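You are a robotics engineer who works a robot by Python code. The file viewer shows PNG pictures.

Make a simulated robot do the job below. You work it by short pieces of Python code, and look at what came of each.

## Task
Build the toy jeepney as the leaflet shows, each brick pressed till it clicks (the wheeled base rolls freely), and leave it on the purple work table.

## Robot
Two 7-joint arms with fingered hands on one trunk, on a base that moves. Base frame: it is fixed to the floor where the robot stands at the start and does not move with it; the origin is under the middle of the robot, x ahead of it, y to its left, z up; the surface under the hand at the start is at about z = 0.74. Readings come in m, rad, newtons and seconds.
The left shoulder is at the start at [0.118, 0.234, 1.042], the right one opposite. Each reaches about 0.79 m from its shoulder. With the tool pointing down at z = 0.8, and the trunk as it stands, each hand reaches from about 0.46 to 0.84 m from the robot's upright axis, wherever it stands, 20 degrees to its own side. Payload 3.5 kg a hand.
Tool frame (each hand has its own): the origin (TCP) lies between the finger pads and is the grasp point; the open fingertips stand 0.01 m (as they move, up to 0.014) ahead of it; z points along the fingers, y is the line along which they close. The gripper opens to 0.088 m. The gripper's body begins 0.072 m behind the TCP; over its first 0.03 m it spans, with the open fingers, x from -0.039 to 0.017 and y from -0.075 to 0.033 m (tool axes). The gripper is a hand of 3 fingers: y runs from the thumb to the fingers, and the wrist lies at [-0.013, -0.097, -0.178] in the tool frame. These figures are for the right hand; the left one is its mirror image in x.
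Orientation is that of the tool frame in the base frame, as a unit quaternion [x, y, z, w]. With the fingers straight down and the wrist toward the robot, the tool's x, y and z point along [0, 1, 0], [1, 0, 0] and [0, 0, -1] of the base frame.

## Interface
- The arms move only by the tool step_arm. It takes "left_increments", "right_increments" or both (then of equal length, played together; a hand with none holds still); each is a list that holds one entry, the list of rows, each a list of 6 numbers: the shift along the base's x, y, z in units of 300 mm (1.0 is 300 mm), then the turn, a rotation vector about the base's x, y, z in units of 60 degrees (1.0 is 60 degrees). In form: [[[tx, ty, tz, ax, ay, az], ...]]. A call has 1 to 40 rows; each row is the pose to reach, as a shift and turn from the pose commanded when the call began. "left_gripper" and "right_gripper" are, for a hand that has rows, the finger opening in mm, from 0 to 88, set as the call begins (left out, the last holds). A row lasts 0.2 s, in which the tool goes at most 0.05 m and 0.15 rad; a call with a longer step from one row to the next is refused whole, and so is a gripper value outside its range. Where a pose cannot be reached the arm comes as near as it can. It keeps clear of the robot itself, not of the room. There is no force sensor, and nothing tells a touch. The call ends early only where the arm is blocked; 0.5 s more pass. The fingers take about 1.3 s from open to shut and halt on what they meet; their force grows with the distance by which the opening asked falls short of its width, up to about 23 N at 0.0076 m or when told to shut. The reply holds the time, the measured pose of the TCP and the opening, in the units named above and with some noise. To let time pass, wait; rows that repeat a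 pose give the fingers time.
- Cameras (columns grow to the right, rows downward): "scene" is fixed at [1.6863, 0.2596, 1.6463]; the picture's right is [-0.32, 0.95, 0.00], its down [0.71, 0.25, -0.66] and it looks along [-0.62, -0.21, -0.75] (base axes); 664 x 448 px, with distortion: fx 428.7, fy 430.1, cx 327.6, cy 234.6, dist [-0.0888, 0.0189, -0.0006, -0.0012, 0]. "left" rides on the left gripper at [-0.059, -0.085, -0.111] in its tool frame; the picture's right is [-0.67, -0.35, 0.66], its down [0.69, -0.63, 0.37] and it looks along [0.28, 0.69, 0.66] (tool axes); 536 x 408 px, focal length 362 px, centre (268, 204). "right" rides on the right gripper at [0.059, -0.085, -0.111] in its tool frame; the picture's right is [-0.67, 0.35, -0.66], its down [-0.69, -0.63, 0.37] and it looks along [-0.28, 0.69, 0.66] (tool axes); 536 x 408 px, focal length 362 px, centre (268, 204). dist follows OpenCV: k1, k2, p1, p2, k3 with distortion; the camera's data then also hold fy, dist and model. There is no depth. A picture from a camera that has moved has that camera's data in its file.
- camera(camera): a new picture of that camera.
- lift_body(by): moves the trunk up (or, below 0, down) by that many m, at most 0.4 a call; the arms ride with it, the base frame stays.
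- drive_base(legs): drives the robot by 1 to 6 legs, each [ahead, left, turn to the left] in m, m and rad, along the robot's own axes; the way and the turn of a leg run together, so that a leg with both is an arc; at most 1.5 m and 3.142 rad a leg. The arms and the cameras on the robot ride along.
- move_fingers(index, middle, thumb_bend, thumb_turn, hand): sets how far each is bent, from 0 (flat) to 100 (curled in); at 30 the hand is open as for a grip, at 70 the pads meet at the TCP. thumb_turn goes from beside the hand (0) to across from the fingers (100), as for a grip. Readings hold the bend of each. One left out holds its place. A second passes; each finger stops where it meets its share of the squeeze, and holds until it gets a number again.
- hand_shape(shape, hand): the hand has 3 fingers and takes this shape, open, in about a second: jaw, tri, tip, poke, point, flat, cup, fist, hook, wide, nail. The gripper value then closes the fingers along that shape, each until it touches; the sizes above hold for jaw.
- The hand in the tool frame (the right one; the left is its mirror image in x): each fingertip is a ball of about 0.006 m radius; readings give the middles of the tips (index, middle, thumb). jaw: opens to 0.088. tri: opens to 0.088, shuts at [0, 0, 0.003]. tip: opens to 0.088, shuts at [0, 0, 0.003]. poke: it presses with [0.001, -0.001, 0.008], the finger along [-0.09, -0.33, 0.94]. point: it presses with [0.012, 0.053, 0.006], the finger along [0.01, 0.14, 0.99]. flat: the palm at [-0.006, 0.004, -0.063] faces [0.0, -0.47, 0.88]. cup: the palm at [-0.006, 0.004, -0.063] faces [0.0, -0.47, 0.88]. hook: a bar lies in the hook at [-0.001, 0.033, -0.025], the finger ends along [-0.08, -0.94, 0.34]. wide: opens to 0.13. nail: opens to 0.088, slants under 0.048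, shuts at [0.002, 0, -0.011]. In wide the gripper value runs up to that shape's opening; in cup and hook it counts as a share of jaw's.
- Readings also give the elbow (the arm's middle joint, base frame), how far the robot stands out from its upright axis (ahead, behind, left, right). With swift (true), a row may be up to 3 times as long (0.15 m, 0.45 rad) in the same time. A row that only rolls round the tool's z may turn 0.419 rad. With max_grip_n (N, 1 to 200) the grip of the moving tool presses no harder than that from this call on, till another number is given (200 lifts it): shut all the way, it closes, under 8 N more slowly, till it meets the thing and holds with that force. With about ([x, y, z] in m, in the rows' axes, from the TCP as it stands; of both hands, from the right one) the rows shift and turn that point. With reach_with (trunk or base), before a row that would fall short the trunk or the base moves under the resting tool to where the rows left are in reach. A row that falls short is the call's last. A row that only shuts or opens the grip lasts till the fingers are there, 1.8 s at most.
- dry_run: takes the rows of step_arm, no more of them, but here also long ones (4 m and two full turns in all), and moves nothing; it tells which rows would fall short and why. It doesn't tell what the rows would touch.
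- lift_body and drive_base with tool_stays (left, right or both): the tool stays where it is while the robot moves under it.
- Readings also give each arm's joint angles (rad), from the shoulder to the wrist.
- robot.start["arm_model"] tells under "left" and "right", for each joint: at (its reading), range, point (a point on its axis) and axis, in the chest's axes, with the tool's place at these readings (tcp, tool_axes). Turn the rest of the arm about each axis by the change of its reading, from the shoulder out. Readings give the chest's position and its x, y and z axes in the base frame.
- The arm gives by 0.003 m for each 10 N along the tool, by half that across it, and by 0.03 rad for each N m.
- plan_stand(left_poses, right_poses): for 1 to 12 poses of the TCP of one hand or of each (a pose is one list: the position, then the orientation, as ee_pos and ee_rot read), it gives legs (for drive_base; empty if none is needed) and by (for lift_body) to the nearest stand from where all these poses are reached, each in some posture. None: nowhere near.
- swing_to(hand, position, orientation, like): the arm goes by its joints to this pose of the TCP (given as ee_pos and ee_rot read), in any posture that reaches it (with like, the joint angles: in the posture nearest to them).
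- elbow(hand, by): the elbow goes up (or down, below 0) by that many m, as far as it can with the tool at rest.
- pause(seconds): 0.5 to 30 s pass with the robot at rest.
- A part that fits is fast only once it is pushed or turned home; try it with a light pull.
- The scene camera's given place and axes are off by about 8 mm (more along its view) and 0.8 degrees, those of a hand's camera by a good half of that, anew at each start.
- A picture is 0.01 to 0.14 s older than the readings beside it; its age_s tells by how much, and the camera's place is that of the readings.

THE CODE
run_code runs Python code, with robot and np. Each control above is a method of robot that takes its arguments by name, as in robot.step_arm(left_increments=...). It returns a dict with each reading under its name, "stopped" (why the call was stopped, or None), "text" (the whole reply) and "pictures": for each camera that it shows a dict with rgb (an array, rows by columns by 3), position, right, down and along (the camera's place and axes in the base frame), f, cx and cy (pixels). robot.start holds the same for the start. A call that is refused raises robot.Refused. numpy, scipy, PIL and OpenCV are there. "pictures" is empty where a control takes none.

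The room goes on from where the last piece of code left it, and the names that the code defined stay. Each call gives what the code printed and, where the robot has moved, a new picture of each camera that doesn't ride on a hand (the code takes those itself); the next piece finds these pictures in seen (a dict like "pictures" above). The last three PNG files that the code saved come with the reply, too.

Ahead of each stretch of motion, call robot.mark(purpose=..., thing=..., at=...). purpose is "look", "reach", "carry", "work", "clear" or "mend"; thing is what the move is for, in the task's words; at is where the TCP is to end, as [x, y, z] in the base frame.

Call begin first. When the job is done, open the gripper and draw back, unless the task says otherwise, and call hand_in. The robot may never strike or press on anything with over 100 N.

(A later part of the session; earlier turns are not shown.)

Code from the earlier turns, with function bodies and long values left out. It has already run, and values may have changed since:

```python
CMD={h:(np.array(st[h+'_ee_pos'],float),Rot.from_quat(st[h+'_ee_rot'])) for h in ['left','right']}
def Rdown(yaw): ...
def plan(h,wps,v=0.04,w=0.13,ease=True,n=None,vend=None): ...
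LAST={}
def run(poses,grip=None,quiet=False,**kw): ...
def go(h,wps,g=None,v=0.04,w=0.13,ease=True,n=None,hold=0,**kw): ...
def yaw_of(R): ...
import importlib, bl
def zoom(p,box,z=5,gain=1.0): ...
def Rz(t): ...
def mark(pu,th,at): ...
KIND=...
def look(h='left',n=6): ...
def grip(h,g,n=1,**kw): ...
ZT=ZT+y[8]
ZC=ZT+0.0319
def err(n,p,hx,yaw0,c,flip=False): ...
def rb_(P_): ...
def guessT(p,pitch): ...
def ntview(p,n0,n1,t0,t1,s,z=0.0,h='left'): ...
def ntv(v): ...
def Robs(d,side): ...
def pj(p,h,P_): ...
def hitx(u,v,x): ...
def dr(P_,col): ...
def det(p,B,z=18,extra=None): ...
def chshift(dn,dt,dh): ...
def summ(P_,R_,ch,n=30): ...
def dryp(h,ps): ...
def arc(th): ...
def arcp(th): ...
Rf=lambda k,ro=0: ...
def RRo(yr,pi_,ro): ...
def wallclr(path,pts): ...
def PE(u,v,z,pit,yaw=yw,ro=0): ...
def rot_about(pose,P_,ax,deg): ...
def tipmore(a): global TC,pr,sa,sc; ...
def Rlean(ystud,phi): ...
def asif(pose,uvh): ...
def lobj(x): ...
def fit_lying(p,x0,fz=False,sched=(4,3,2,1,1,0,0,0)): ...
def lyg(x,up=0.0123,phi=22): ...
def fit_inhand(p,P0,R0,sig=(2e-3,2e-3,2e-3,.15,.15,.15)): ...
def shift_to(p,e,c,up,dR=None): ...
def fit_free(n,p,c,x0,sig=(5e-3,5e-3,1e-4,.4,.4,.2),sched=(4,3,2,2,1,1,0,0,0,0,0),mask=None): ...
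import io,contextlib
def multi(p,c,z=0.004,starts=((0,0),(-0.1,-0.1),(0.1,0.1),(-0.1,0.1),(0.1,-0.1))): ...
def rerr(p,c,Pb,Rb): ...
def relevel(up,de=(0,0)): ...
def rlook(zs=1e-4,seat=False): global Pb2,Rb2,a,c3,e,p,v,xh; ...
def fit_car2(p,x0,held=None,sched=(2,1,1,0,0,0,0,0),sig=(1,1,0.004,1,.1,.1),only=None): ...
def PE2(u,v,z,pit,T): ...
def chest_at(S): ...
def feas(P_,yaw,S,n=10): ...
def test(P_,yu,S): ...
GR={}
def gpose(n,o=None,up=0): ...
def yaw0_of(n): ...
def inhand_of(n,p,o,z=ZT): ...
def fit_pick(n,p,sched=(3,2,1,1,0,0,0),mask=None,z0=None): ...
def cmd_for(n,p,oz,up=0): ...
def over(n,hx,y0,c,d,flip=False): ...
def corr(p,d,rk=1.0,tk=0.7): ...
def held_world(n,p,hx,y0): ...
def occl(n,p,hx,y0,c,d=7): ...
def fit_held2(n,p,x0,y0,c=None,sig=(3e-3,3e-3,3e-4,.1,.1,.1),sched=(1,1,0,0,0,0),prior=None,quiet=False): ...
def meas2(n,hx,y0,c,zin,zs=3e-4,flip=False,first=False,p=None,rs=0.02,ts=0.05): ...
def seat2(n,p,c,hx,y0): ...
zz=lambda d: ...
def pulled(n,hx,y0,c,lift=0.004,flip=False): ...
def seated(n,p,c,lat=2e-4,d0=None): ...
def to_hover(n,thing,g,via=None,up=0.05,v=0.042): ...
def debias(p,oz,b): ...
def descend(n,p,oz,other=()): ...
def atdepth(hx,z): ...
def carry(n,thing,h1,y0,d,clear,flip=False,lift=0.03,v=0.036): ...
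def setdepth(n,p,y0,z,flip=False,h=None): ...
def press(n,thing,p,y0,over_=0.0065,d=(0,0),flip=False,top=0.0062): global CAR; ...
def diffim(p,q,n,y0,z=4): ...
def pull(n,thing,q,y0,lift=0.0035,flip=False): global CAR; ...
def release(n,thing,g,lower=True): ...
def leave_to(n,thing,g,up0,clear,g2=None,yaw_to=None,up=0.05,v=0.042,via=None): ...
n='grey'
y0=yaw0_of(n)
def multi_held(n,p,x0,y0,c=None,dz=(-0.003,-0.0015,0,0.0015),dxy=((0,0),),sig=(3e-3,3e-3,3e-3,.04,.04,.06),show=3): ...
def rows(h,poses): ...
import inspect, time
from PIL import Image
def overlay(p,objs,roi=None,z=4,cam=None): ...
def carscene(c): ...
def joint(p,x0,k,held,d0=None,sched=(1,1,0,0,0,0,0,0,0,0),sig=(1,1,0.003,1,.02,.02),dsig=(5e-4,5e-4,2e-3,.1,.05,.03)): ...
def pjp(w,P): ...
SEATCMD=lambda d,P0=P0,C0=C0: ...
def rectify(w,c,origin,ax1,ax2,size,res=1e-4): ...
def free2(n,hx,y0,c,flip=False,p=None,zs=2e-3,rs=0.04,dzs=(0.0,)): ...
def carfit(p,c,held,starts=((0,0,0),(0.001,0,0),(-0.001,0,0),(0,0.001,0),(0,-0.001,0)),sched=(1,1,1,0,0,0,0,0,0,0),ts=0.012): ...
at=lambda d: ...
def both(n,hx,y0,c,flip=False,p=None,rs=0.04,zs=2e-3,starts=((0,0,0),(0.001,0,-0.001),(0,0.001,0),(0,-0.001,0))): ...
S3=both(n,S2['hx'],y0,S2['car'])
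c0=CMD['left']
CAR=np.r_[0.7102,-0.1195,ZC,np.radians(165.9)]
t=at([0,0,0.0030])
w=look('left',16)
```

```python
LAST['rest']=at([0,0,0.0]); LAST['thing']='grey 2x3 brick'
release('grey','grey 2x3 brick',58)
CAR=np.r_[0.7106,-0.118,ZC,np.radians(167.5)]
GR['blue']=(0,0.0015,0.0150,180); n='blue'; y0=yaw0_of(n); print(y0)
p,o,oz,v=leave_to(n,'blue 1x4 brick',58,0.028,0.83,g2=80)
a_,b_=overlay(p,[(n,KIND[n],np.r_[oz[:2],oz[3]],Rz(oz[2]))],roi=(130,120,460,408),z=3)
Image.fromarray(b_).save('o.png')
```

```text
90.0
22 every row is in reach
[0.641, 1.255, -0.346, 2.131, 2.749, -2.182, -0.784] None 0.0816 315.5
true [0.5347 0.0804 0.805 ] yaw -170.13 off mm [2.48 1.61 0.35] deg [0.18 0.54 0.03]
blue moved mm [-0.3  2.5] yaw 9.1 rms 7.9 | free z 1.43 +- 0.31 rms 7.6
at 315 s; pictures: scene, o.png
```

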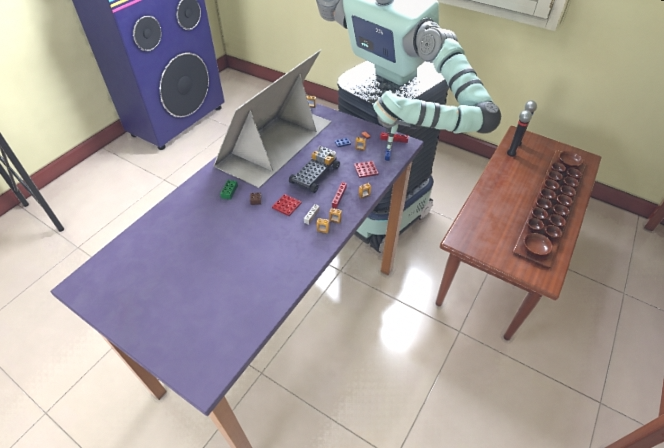

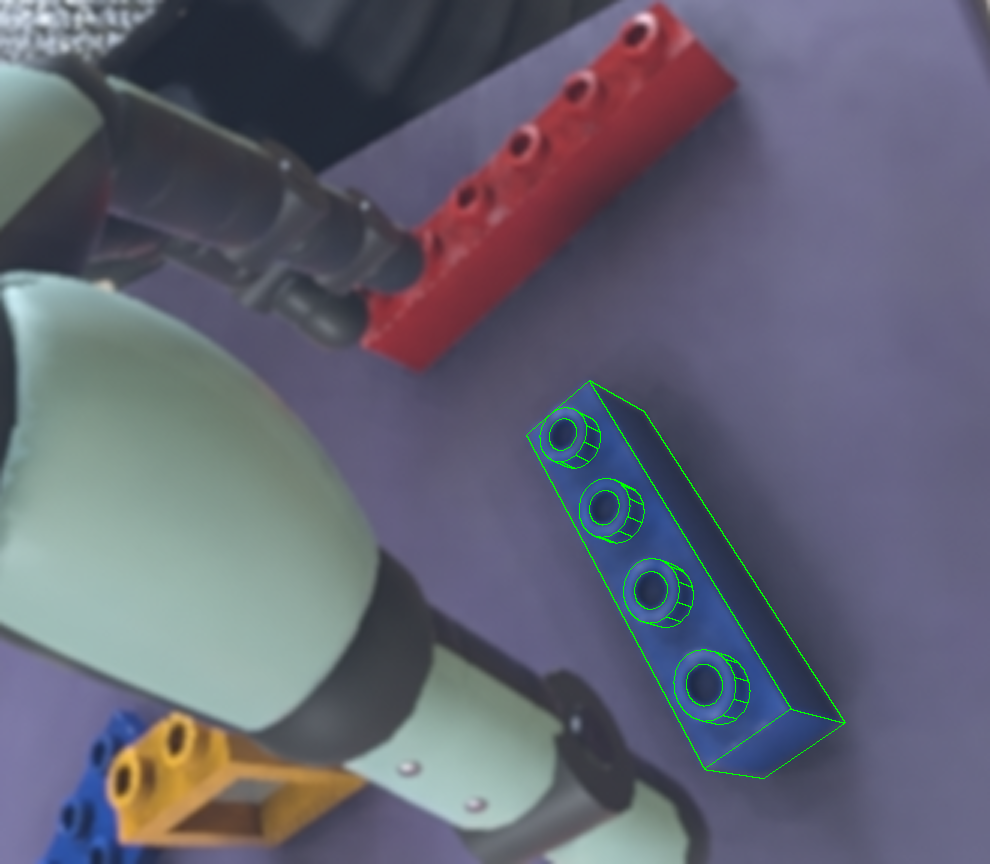

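```python
oz[3]-=0.0006
p,hx,oz,v=descend(n,p,oz,other=('redb',))
a_,b_=overlay(p,[(n,KIND[n],np.r_[oz[:2],oz[3]],Rz(oz[2]))],roi=(130,120,460,408),z=3)
Image.fromarray(b_).save('o.png'); print(np.array(p['tips'])*1e3)
```

```text
true [0.5319 0.0835 0.7539] yaw -170.69 off mm [ 0.68  2.15 -1.16] deg [-0.02  0.26  0.23]
blue moved mm [-2.4 -2.7] yaw 9.1 rms 10.3 | free z -0.3 +- 0.33 rms 10.4
in hand [ 4.1   0.45 14.63] [ 0.  -0.1  0.3] reading z 14.3 cmd z 15.5
redb moved mm [-1.3 -0.5] yaw 98.8 rms 17.4 | free z -0.77 +- 0.23 rms 17.1
[[ -5.8  45.2   3.2]
 [  9.1  44.9   3. ]
 [  0.2 -47.1   2.5]]
at 317 s; pictures: scene, o.png
```

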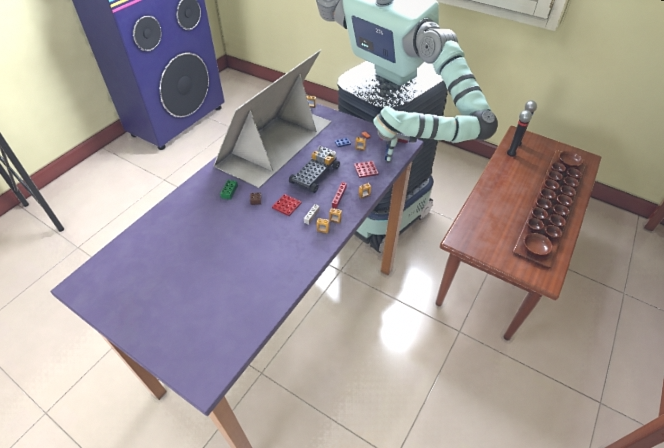

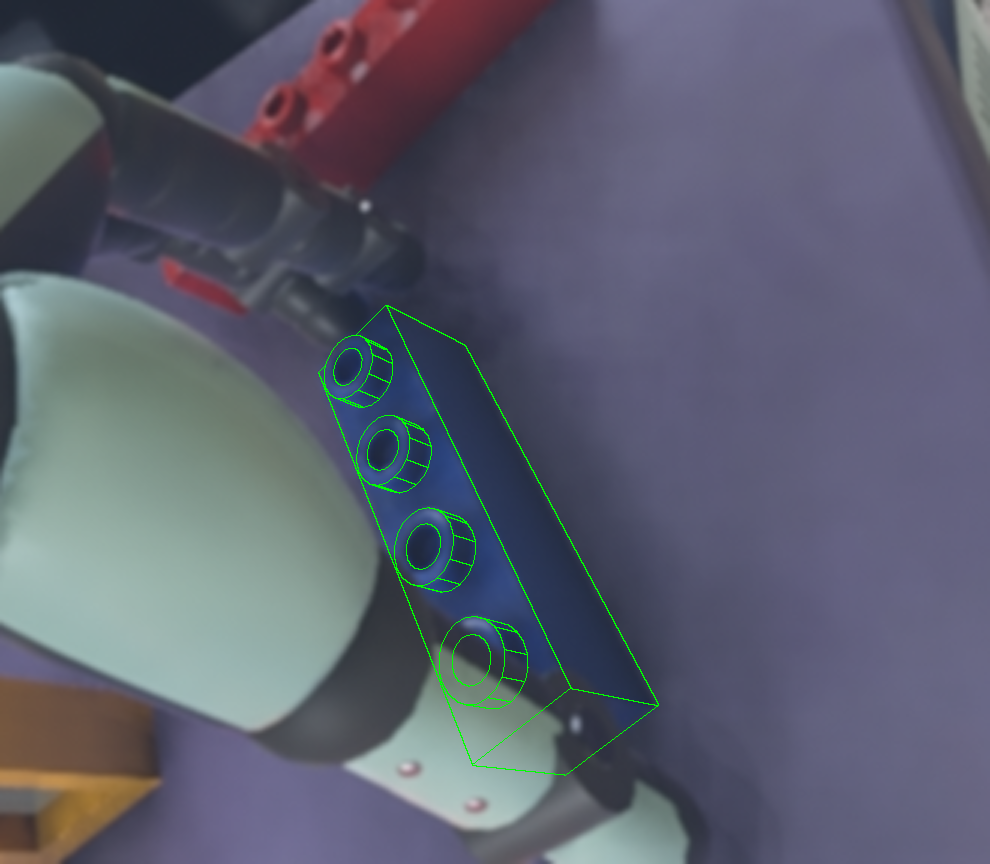

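```python
g=(CMD['left'][0]+p['R'].apply([0.0023,0,0]),CMD['left'][1]); go('left',[g],n=1,quiet=True)
r=grip('left',0,max_grip_n=18)
p=look('left',12); h0=hx.copy(); h0[0]-=0.0023
h1,v=multi_held(n,p,h0,y0,dz=(-0.001,0,0.001))
print('reading depth',(p['pos'][2]-ZT)*1e3)
p['hx']=h1; Image.fromarray(diffim(p,p,n,y0,5)[0]).save('o.png')
```

```text
w 0.0604 tips [[-5.2, 33.8, 3.5], [9.6, 32.8, 2.7], [0.2, -40.1, 2.8]] t 318.6
true [0.5326 0.0815 0.7532] yaw -170.69 off mm [ 1.06  2.37 -1.93] deg [0.05 0.13 0.22]
  rms 7.0 [ 0.97 -2.24 14.38] [ 0.1 -0.6 -0.3]
  rms 7.0 [ 0.98 -2.45 14.23] [ 0.4 -0.4 -0.4]
  rms 7.0 [ 1.09 -2.21 14.49] [ 0.2 -0.4 -0.4]
reading depth 13.54874218582025
at 319 s; pictures: scene, o.png
```

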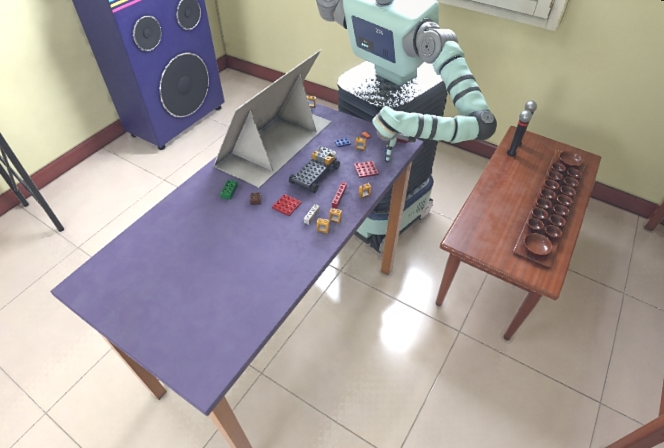

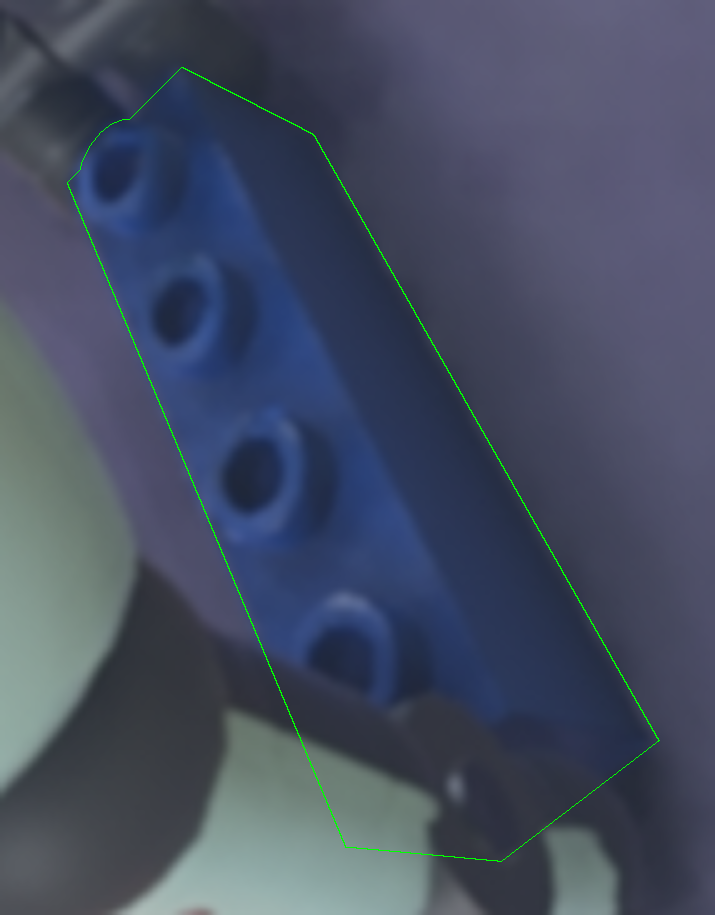

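```python
h1=atdepth(h1,0.0140); flip=True
print(yaw_of(over(n,h1,y0,CAR,(0,0,0),flip)[1]))
r=carry(n,'blue 1x4 brick',h1,y0,(-0.006,0,0.010),0.814,flip=flip)
p=both(n,h1,y0,CAR,flip)
a_,b_=overlay(p,carscene(p['car'])[1:],roi=(200,110,520,400),z=5)
Image.fromarray(b_).save('o.png')
```

```text
-102.83617720570857
12 every row is in reach
0.0595 [0.997, 0.815, -0.431, 1.595, 1.922, -1.649, -0.169] None
true [ 0.6935 -0.1155  0.7934] yaw -102.59 off mm [ 3.23  1.95 -2.16] deg [-0.16  0.32  0.24]
  car [ 709.74 -117.74  771.  ] [166.88  -0.1   -0.29] rms 27.5
  car [ 709.72 -117.75  770.99] [166.87  -0.09  -0.31] rms 27.5
  car [ 709.71 -117.69  771.02] [166.84  -0.42  -0.38] rms 27.5
held blue [ 1.22 -2.11 13.43] deg [ 0.7  3.5 -0.7] sd [0.2  0.36 0.37] [0.4 0.4 0.2] rms 15.9
off seat (car axes) mm [-8.92 -0.53  8.85] deg [-0.3  4.1  1.3]
at 321 s; pictures: scene, o.png
```

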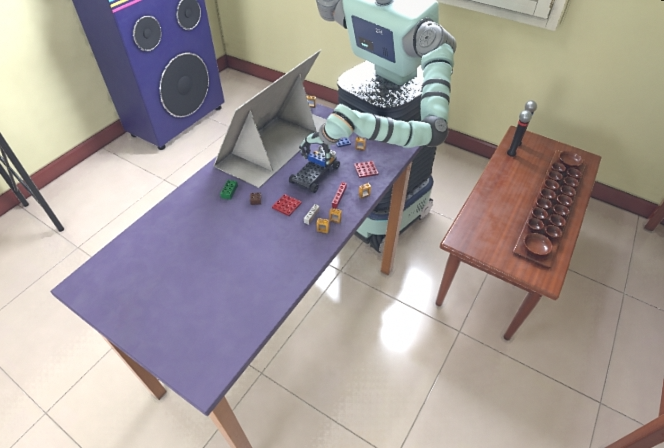

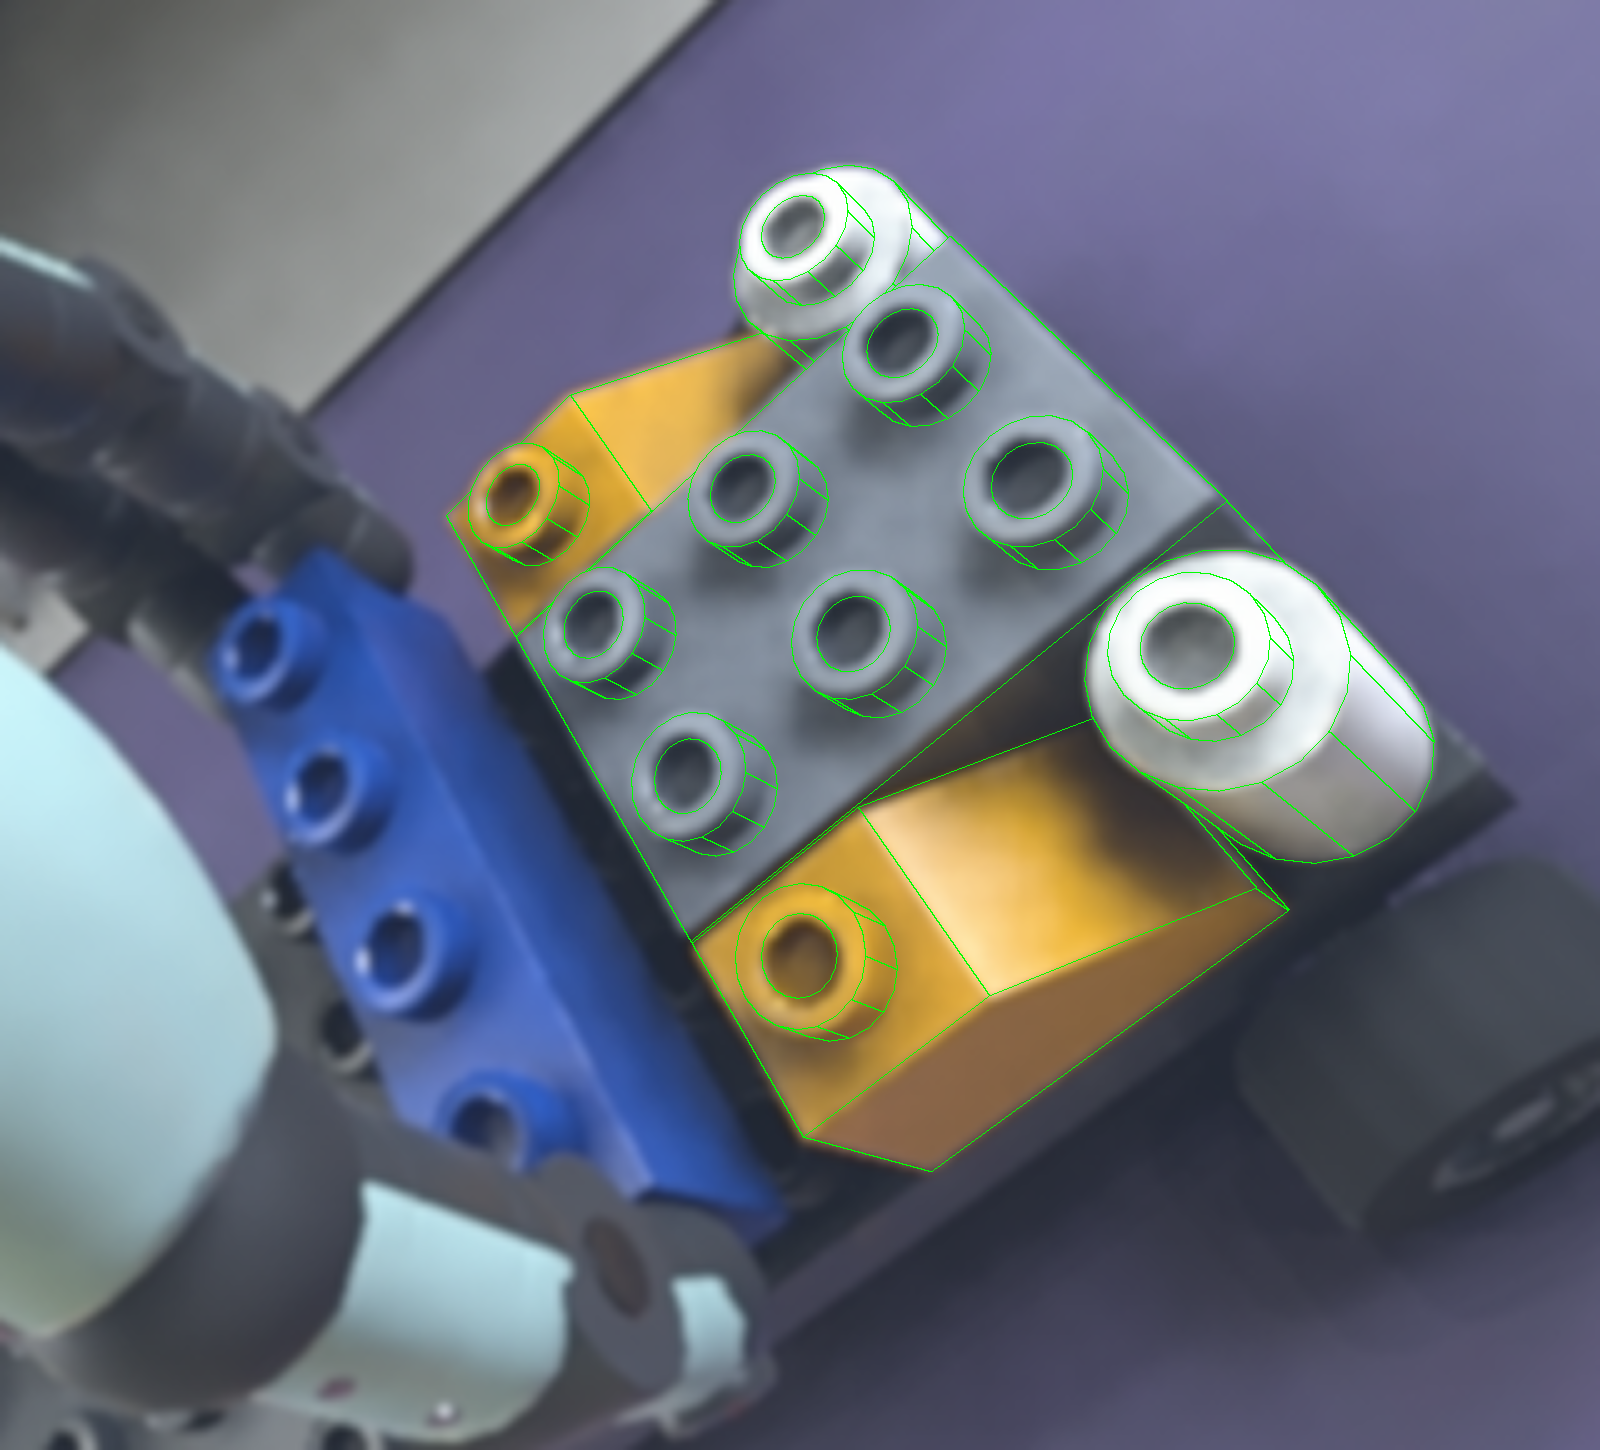

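```python
print((np.array(p['tips'])*1e3).round(1).tolist())
h2,v=multi_held(n,p,p['hx'],y0,p['car'],dz=(-0.001,0,0.001),sig=(3e-3,3e-3,3e-3,.1,.1,.1))
p['hx']=h2; p['e'],p['a']=err(n,p,h2,y0,p['car'],flip)
Image.fromarray(diffim(p,p,n,y0,5)[0]).save('h.png')
```

```text
[[-4.8, 33.4, 3.2], [10.1, 33.1, 2.1], [-0.2, -37.3, 2.6]]
  rms 15.8 [ 1.7  -1.25 14.34] [ 0.2  3.4 -0.5]
  rms 15.8 [ 1.69 -1.29 14.29] [ 0.1  3.5 -0.5]
  rms 15.9 [ 1.6  -1.45 14.12] [ 0.2  3.5 -0.6]
off seat (car axes) mm [-9.41  0.33  7.95] deg [0.3 4.1 1. ]
at 321 s; pictures: h.png
```

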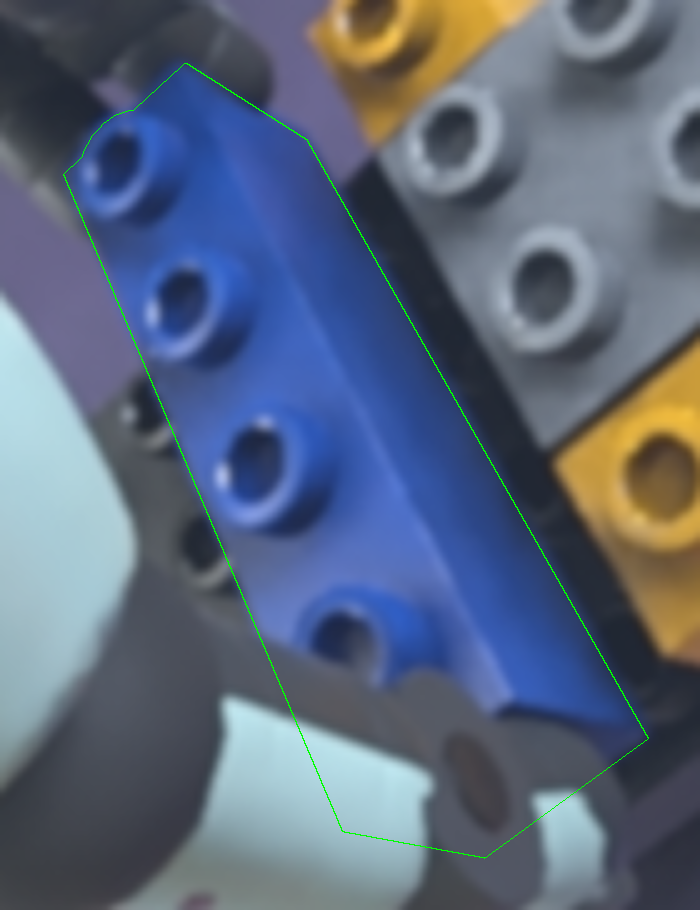

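```python
setdepth(n,p,y0,0.0138,flip)
g=corr(p,[-0.0015,0,0.0062],tk=0.9); mark('carry','blue 1x4 brick',g[0]); r=go('left',[g],n=2,quiet=True); print(r['left_grip_width'])
p=both(n,p['hx'],y0,p['car'],flip,rs=0.08)
Image.fromarray(zoom(p,(220,170,440,400),5)).save('o.png')
```

```text
off seat (car axes) mm [-9.15  0.    8.48] deg [0.3 4.1 1. ]
0.0595
true [ 0.686  -0.1138  0.7917] yaw -103.84 off mm [ 2.36  2.12 -1.58] deg [0.09 0.2  0.03]
  car [ 707.57 -117.75  770.96] [166.85   0.47  -0.82] rms 38.8
  car [ 707.65 -117.62  771.16] [166.67  -0.06  -1.03] rms 39.4
  car [ 708.03 -118.18  770.32] [166.87   0.8   -0.76] rms 40.9
held blue [ 0.72 -1.7  13.86] deg [ 0.4  1.8 -0.9] sd [0.39 0.42 0.45] [0.4 0.8 0.3] rms 17.8
off seat (car axes) mm [-1.96 -0.57  6.57] deg [-1.  -0.6  0.2]
at 322 s; pictures: scene, o.png
```

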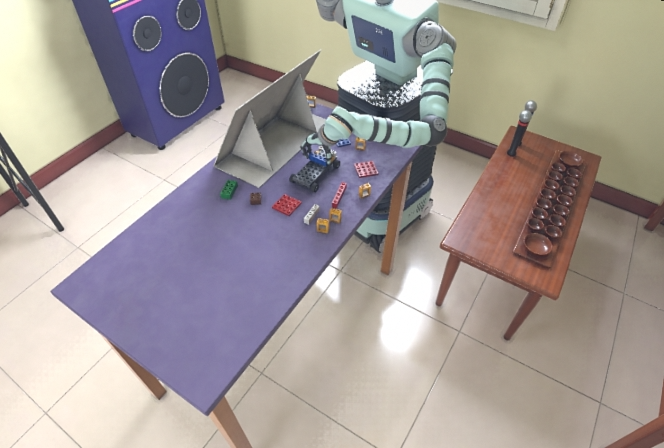

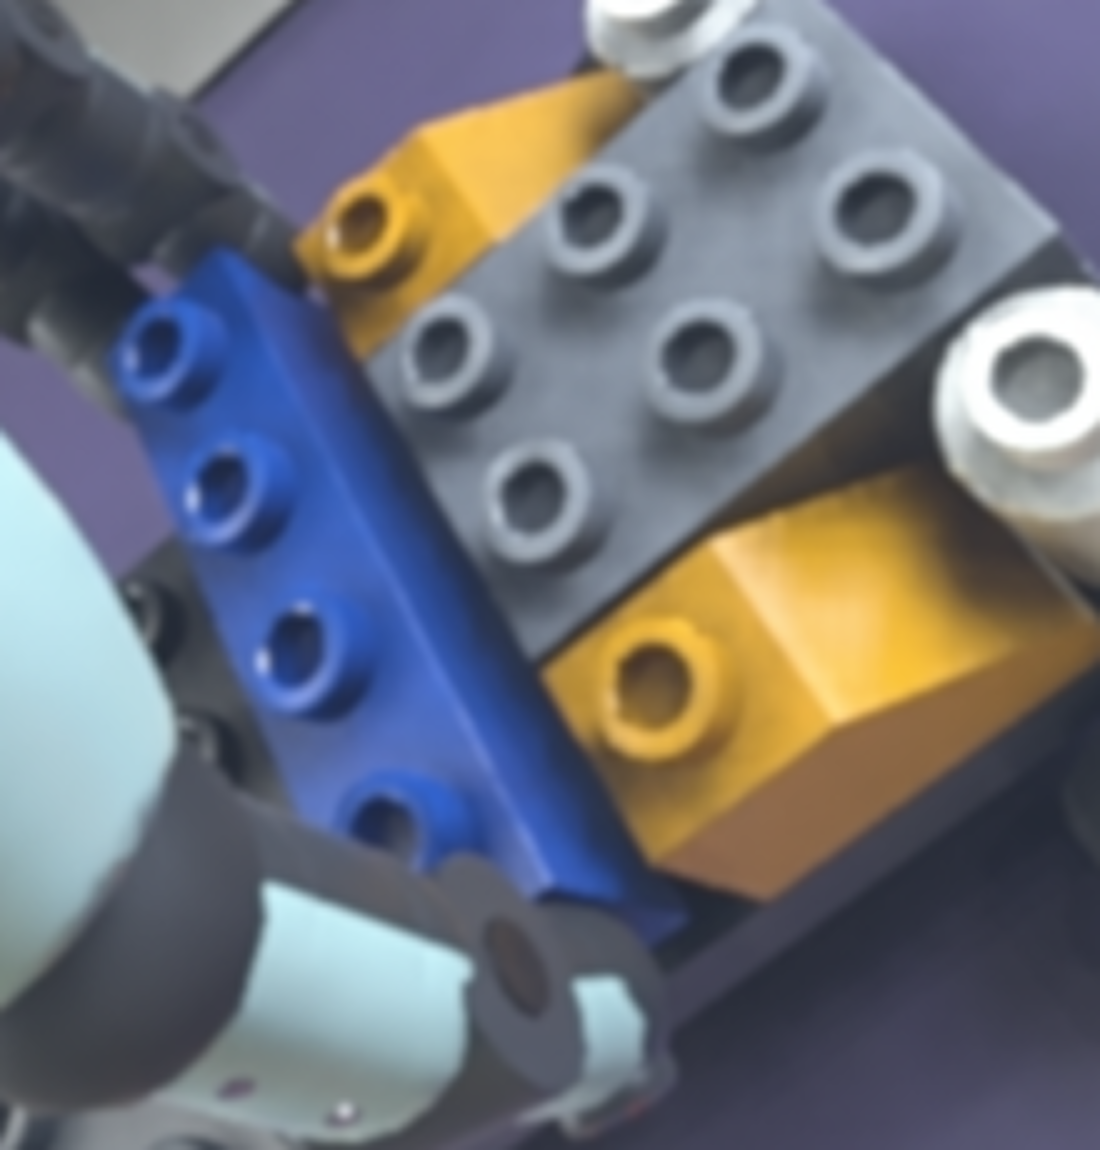

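```python
c2,vc=carfit(p,np.r_[0.7075,-0.1172,0.7712,np.radians(166.8)],(n,p['hx'],y0),starts=((0,0,0),(-0.002,0.0005,0),(-0.004,0.001,0),(0.001,0,0)),sched=(3,2,2,1,1,1,0,0,0,0,0,0))
p['car']=c2; p['e'],p['a']=err(n,p,p['hx'],y0,c2,flip); print((np.array(p['tips'])*1e3).round(1).tolist())
a_,b_=overlay(p,carscene(c2)[1:],roi=(200,110,520,400),z=5)
Image.fromarray(b_).save('o.png')
```

```text
car [ 706.57 -116.67  772.05] [166.99  -0.35  -0.42] rms 27.7
  car [ 706.57 -116.67  772.06] [167.01  -0.33  -0.4 ] rms 27.7
  car [ 706.56 -116.68  772.05] [166.94  -0.39  -0.46] rms 27.8
off seat (car axes) mm [-3.24  0.11  5.65] deg [-0.2 -1.   0. ]
[[-4.8, 33.4, 3.2], [10.1, 33.1, 2.1], [-0.2, -37.3, 2.6]]
at 322 s; pictures: o.png
```

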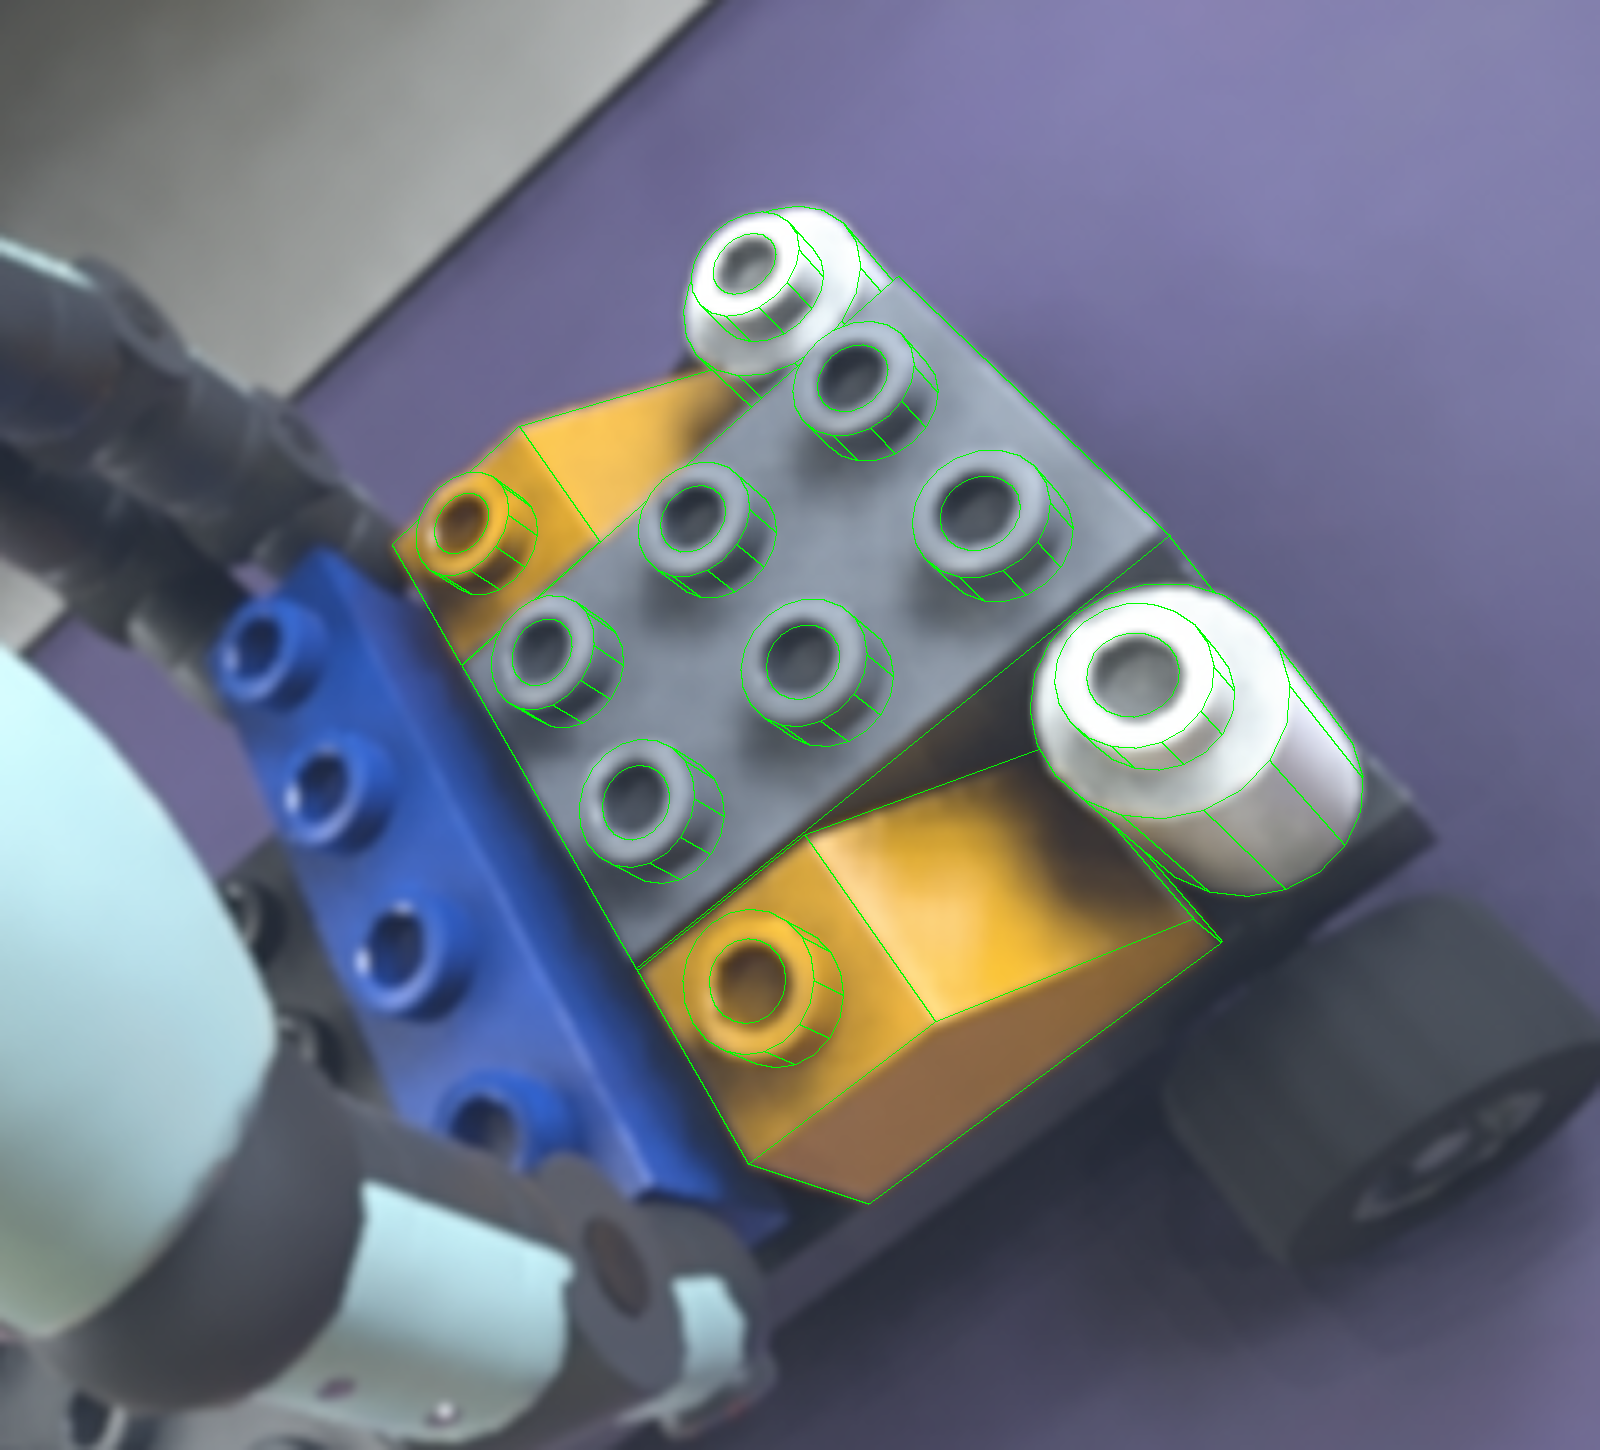

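```python
def corr2(p,d,lean=(0,0,0),rk=1.0,tk=1.0):
    q=dict(p); q['a']=p['a']*np.array([tk,tk,rk])-np.radians(lean); return corr(q,d,rk=1,tk=1)
g=corr2(p,[-0.0022,0.0004,0.0052],(0,-4.5,0),tk=0.8)
r=run({'left':[CMD['left'],g]},{'left':0},quiet=True,max_grip_n=6); print(r['left_grip_width'],(np.array(r['left_fingertips'])*1e3).round(1).tolist())
def both(n,hx,y0,c,flip=False,p=None,rs=0.05,zs=1e-3,starts=((0,0,0),(0.001,0,-0.001),(-0.0015,0.0005,0)),ts=0.012):
    p=look('left',16) if p is None else p
    with contextlib.redirect_stdout(io.StringIO()): c1,_=fit_car2(p,np.r_[c[:4],0,0],(n,hx,y0),sched=(4,3,3,2,2,1,1),sig=(1,1,0.002,1,ts,ts))
    c2,vc=carfit(p,c1,(n,hx,y0),starts=starts,sched=(2,1,1,1,0,0,0,0,0,0),ts=ts)
    h2,v=fit_held2(n,p,hx,y0,c2,sig=(2e-3,2e-3,zs,rs,rs,rs),sched=(2,1,1,0,0,0,0,0,0)); e,a=err(n,p,h2,y0,c2,flip); p.update(hx=h2,car=c2,e=e,a=a,v=v,vc=vc); return p
def show(p,n,y0,roi=(200,130,470,408),z=5,name='o.png'):
    a_,b_=overlay(p,[held_world(n,p,p['hx'],y0)],roi=roi,z=z); Image.fromarray(b_).save(name)
p=both(n,P_h:=atdepth(h2,0.0139),y0,p['car'],flip); show(p,n,y0)
```

```text
0.0584 [[-4.4, 31.7, 3.4], [8.9, 32.6, 3.7], [0.3, -39.3, 2.2]]
true [ 0.6842 -0.114   0.7908] yaw -103.83 off mm [ 0.8   2.21 -2.04] deg [-0.17 -0.01  0.05]
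  car [ 705.34 -116.74  771.71] [166.91  -0.44  -0.45] rms 27.7
  car [ 705.33 -116.73  771.72] [166.95  -0.48  -0.42] rms 27.7
  car [ 705.33 -116.77  771.67] [166.94  -0.42  -0.43] rms 27.7
held blue [ 0.92 -2.5  13.72] deg [ 0.3  0.8 -1.3] sd [0.45 0.48 0.5 ] [0.5 0.9 0.3] rms 18.6
off seat (car axes) mm [-2.14 -0.41  5.15] deg [ 0.3 -5.4  0.5]
at 323 s; pictures: scene, o.png
```

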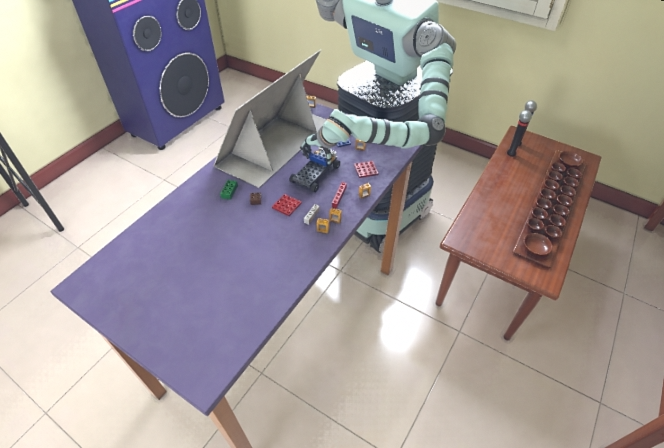

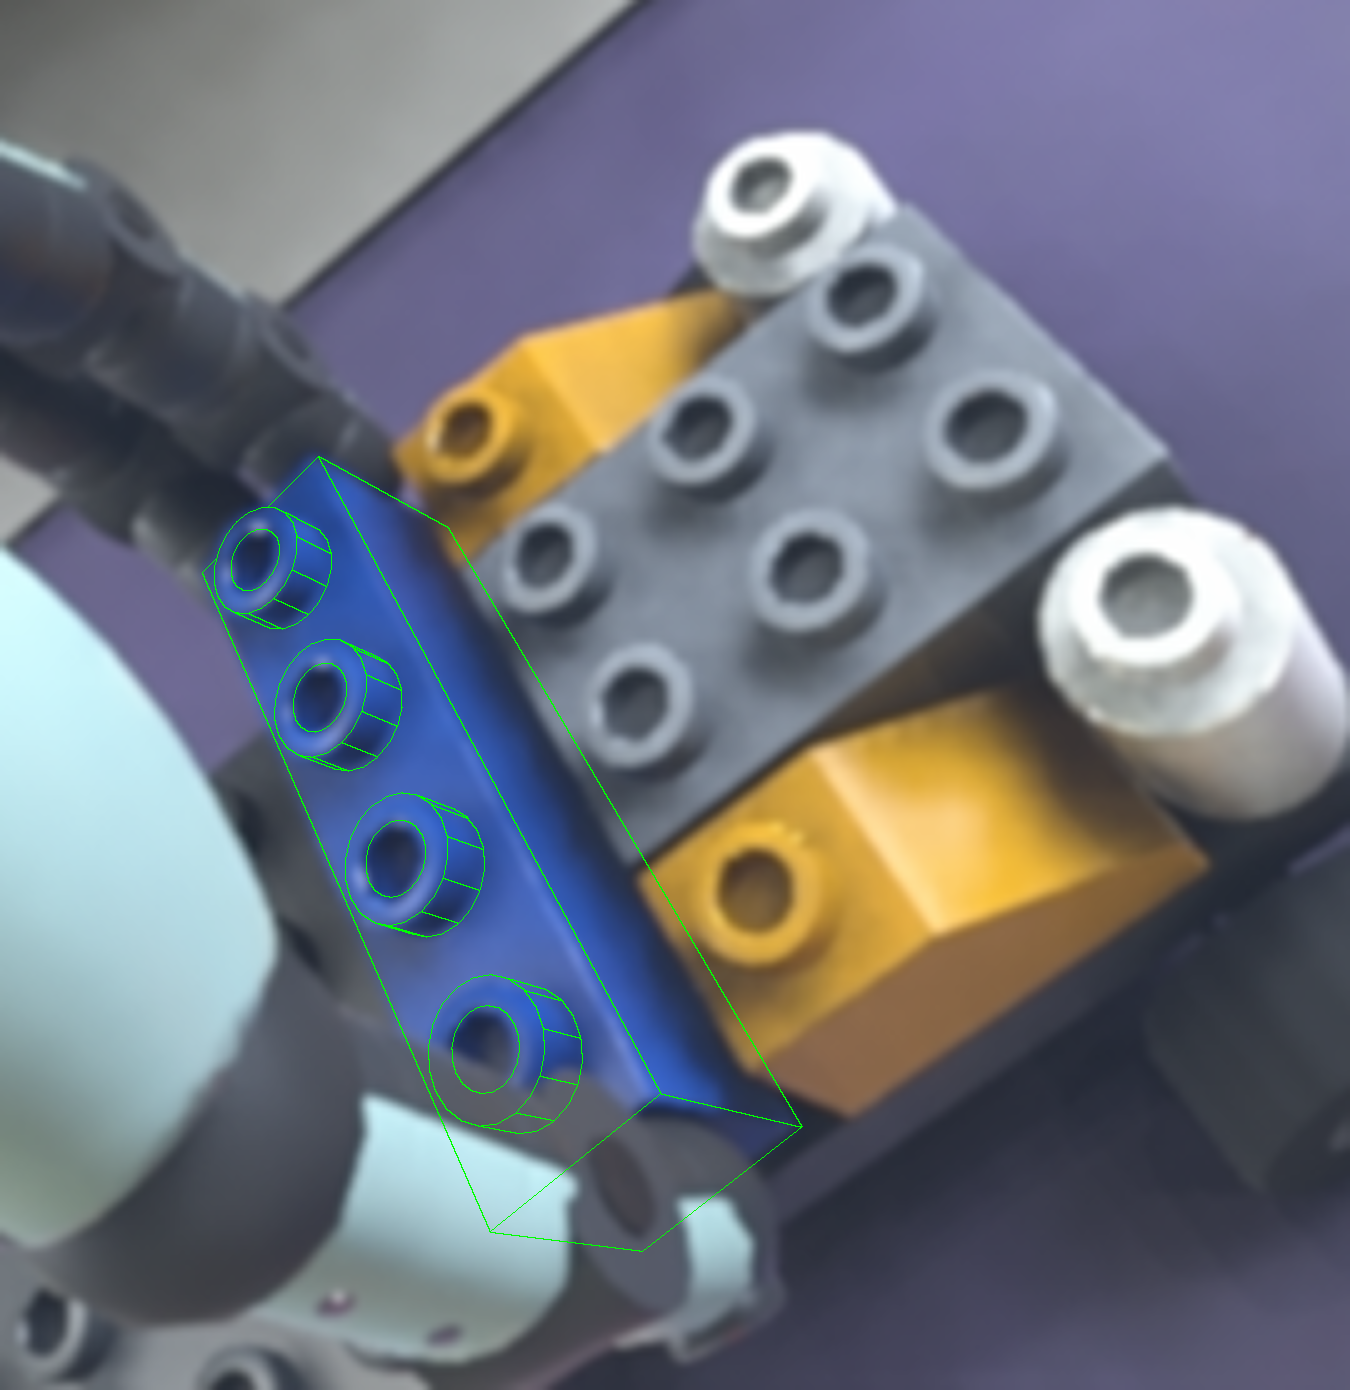

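```python
p['e']=np.array([-2.4,-0.2,5.1])*1e-3; p['a']=np.radians([0.2,-4.2,0.4]); PB=p
W=[corr2(p,d,(0,l,0)) for d,l in (([-0.0020,0.0005,0.0038],-4.2),([-0.0014,0.0005,0.0020],-3.8),([-0.0008,0.0003,0.0],-3))]
CB=CMD['left']
mark('work','blue 1x4 brick',W[-1][0]); r=run({'left':W},quiet=True); print(r['left_grip_width'],(np.array(r['left_fingertips'])*1e3).round(1).tolist())
q=both(n,p['hx'],y0,p['car'],flip); show(q,n,y0)
```

```text
0.0604 [[-5.1, 33.5, 3.4], [8.9, 32.6, 3.7], [-0.7, -38.6, 2.7]]
true [ 0.6819 -0.1141  0.7866] yaw -104.27 off mm [ 0.47  2.15 -1.07] deg [-0.13  0.26  0.01]
  car [ 704.3  -116.76  770.75] [166.88  -0.45  -0.56] rms 27.5
  car [ 704.32 -116.81  770.71] [166.89  -0.35  -0.55] rms 27.5
  car [ 704.31 -116.81  770.71] [166.88  -0.4   -0.55] rms 27.6
held blue [-0.11 -2.55 13.09] deg [ 0.5 -1.9 -1.6] sd [0.44 0.46 0.49] [0.4 0.8 0.3] rms 15.6
off seat (car axes) mm [-0.23 -0.06  2.65] deg [-0.1 -7.1  0.4]
at 324 s; pictures: scene, o.png
```

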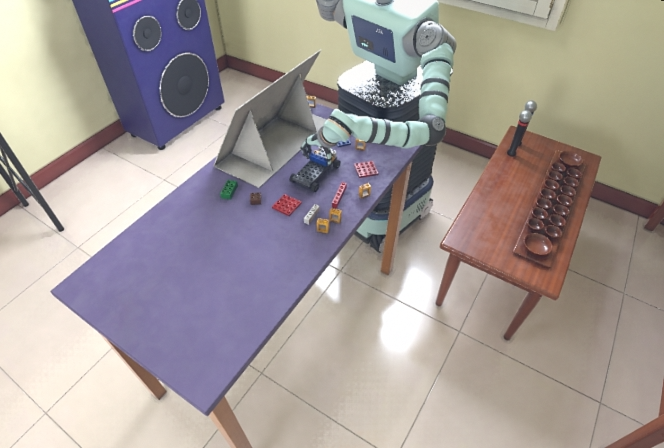

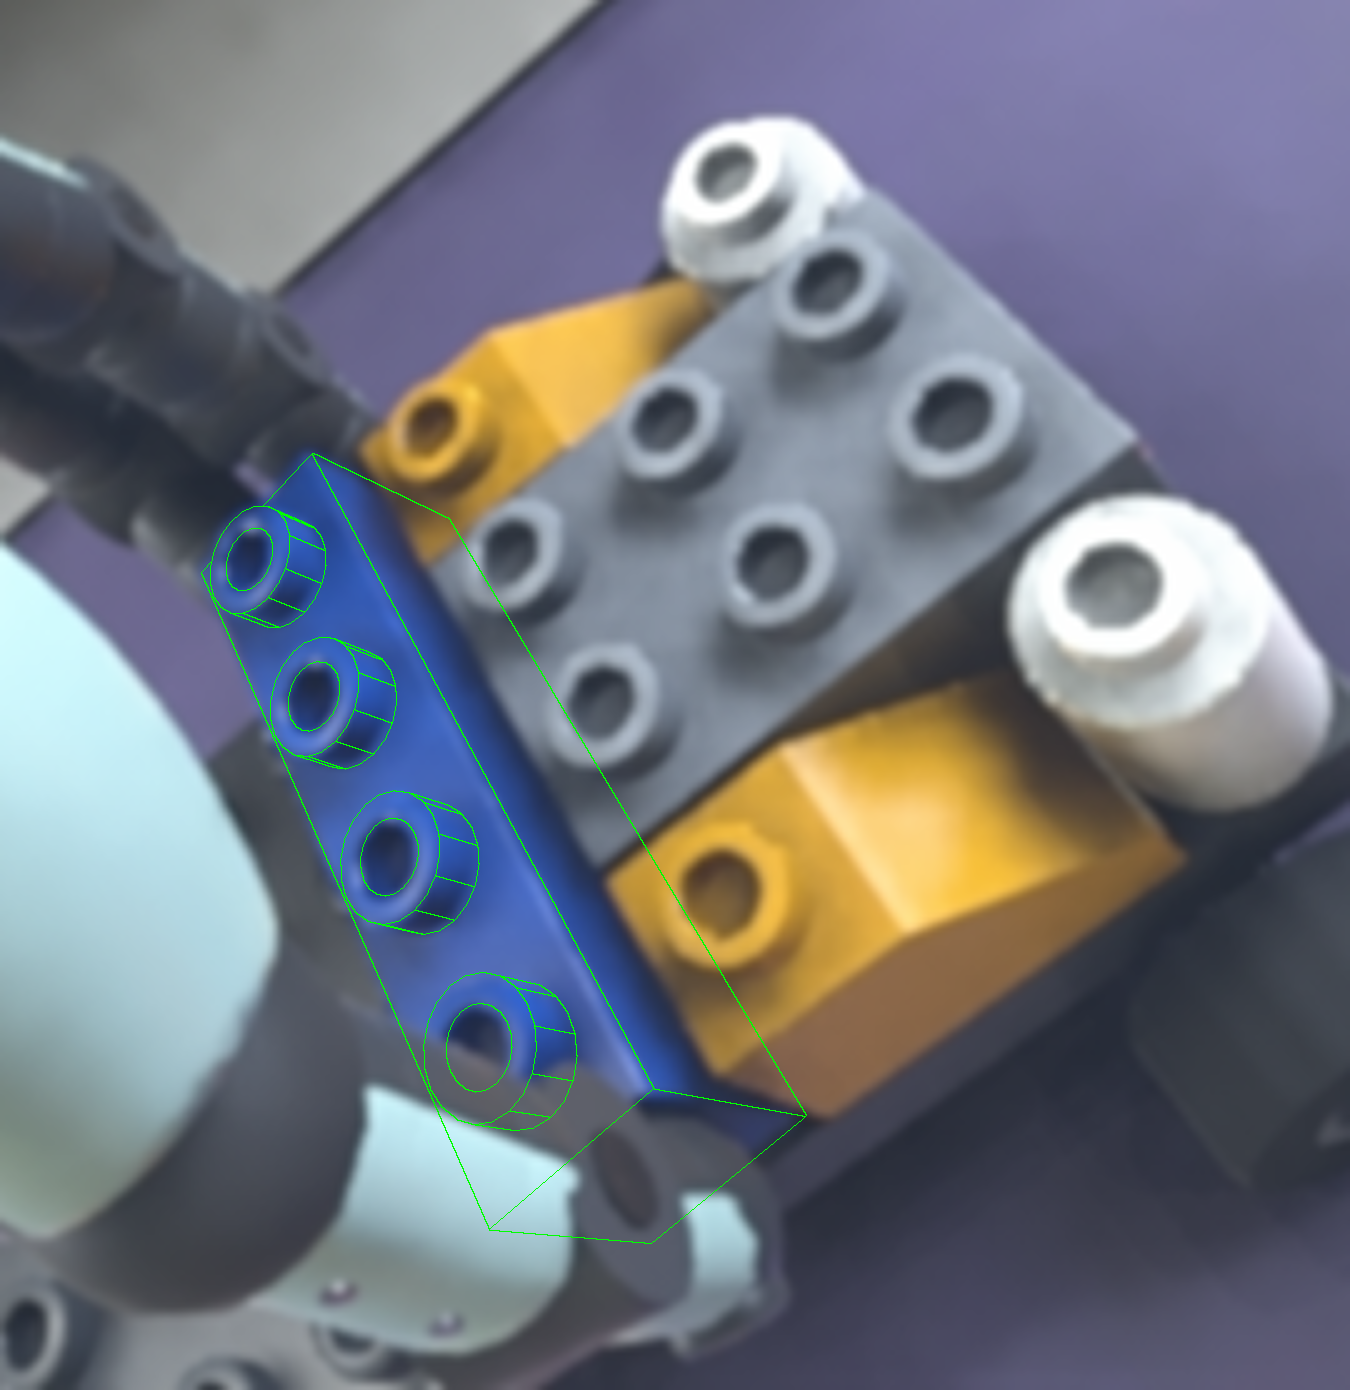

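```python
q['a']=np.radians([0,-6.3,0.2]); q['e']=np.array([-0.2,0,2.6])*1e-3
W=[corr2(q,d,(0,l,0)) for d,l in (([0,0,0.0018],-3.5),([0,0,0.0012],-0.8),([0,0,-0.0005],0),([0,0,-0.003],0),([0,0,-0.0052],0))]
REST=corr2(q,[0,0,0.001])
r=run({'left':W},{'left':0},quiet=True,max_grip_n=20); print(r['left_grip_width'],(np.array(r['left_fingertips'])*1e3).round(1).tolist())
q2=both(n,q['hx'],y0,q['car'],flip); show(q2,n,y0)
```

```text
0.0572 [[-4.4, 32.3, 2.8], [8.4, 32.9, 2.9], [-0.7, -38.6, 2.7]]
true [ 0.6814 -0.1148  0.7837] yaw -104.41 off mm [1.56 1.08 3.76] deg [-0.28 -0.08  0.05]
  car [ 705.66 -117.83  771.88] [167.1   -0.13  -0.35] rms 31.6
  car [ 705.6  -117.76  771.94] [167.11  -0.42  -0.32] rms 31.6
  car [ 705.69 -117.89  771.85] [167.08  -0.12  -0.33] rms 31.7
held blue [ 0.09 -2.2  12.37] deg [ 0.2 -1.5 -1.2] sd [0.39 0.44 0.46] [0.4 0.7 0.3] rms 17.4
off seat (car axes) mm [-0.04  0.29 -0.64] deg [-0.1 -0.2 -0.3]
at 326 s; pictures: scene, o.png
```

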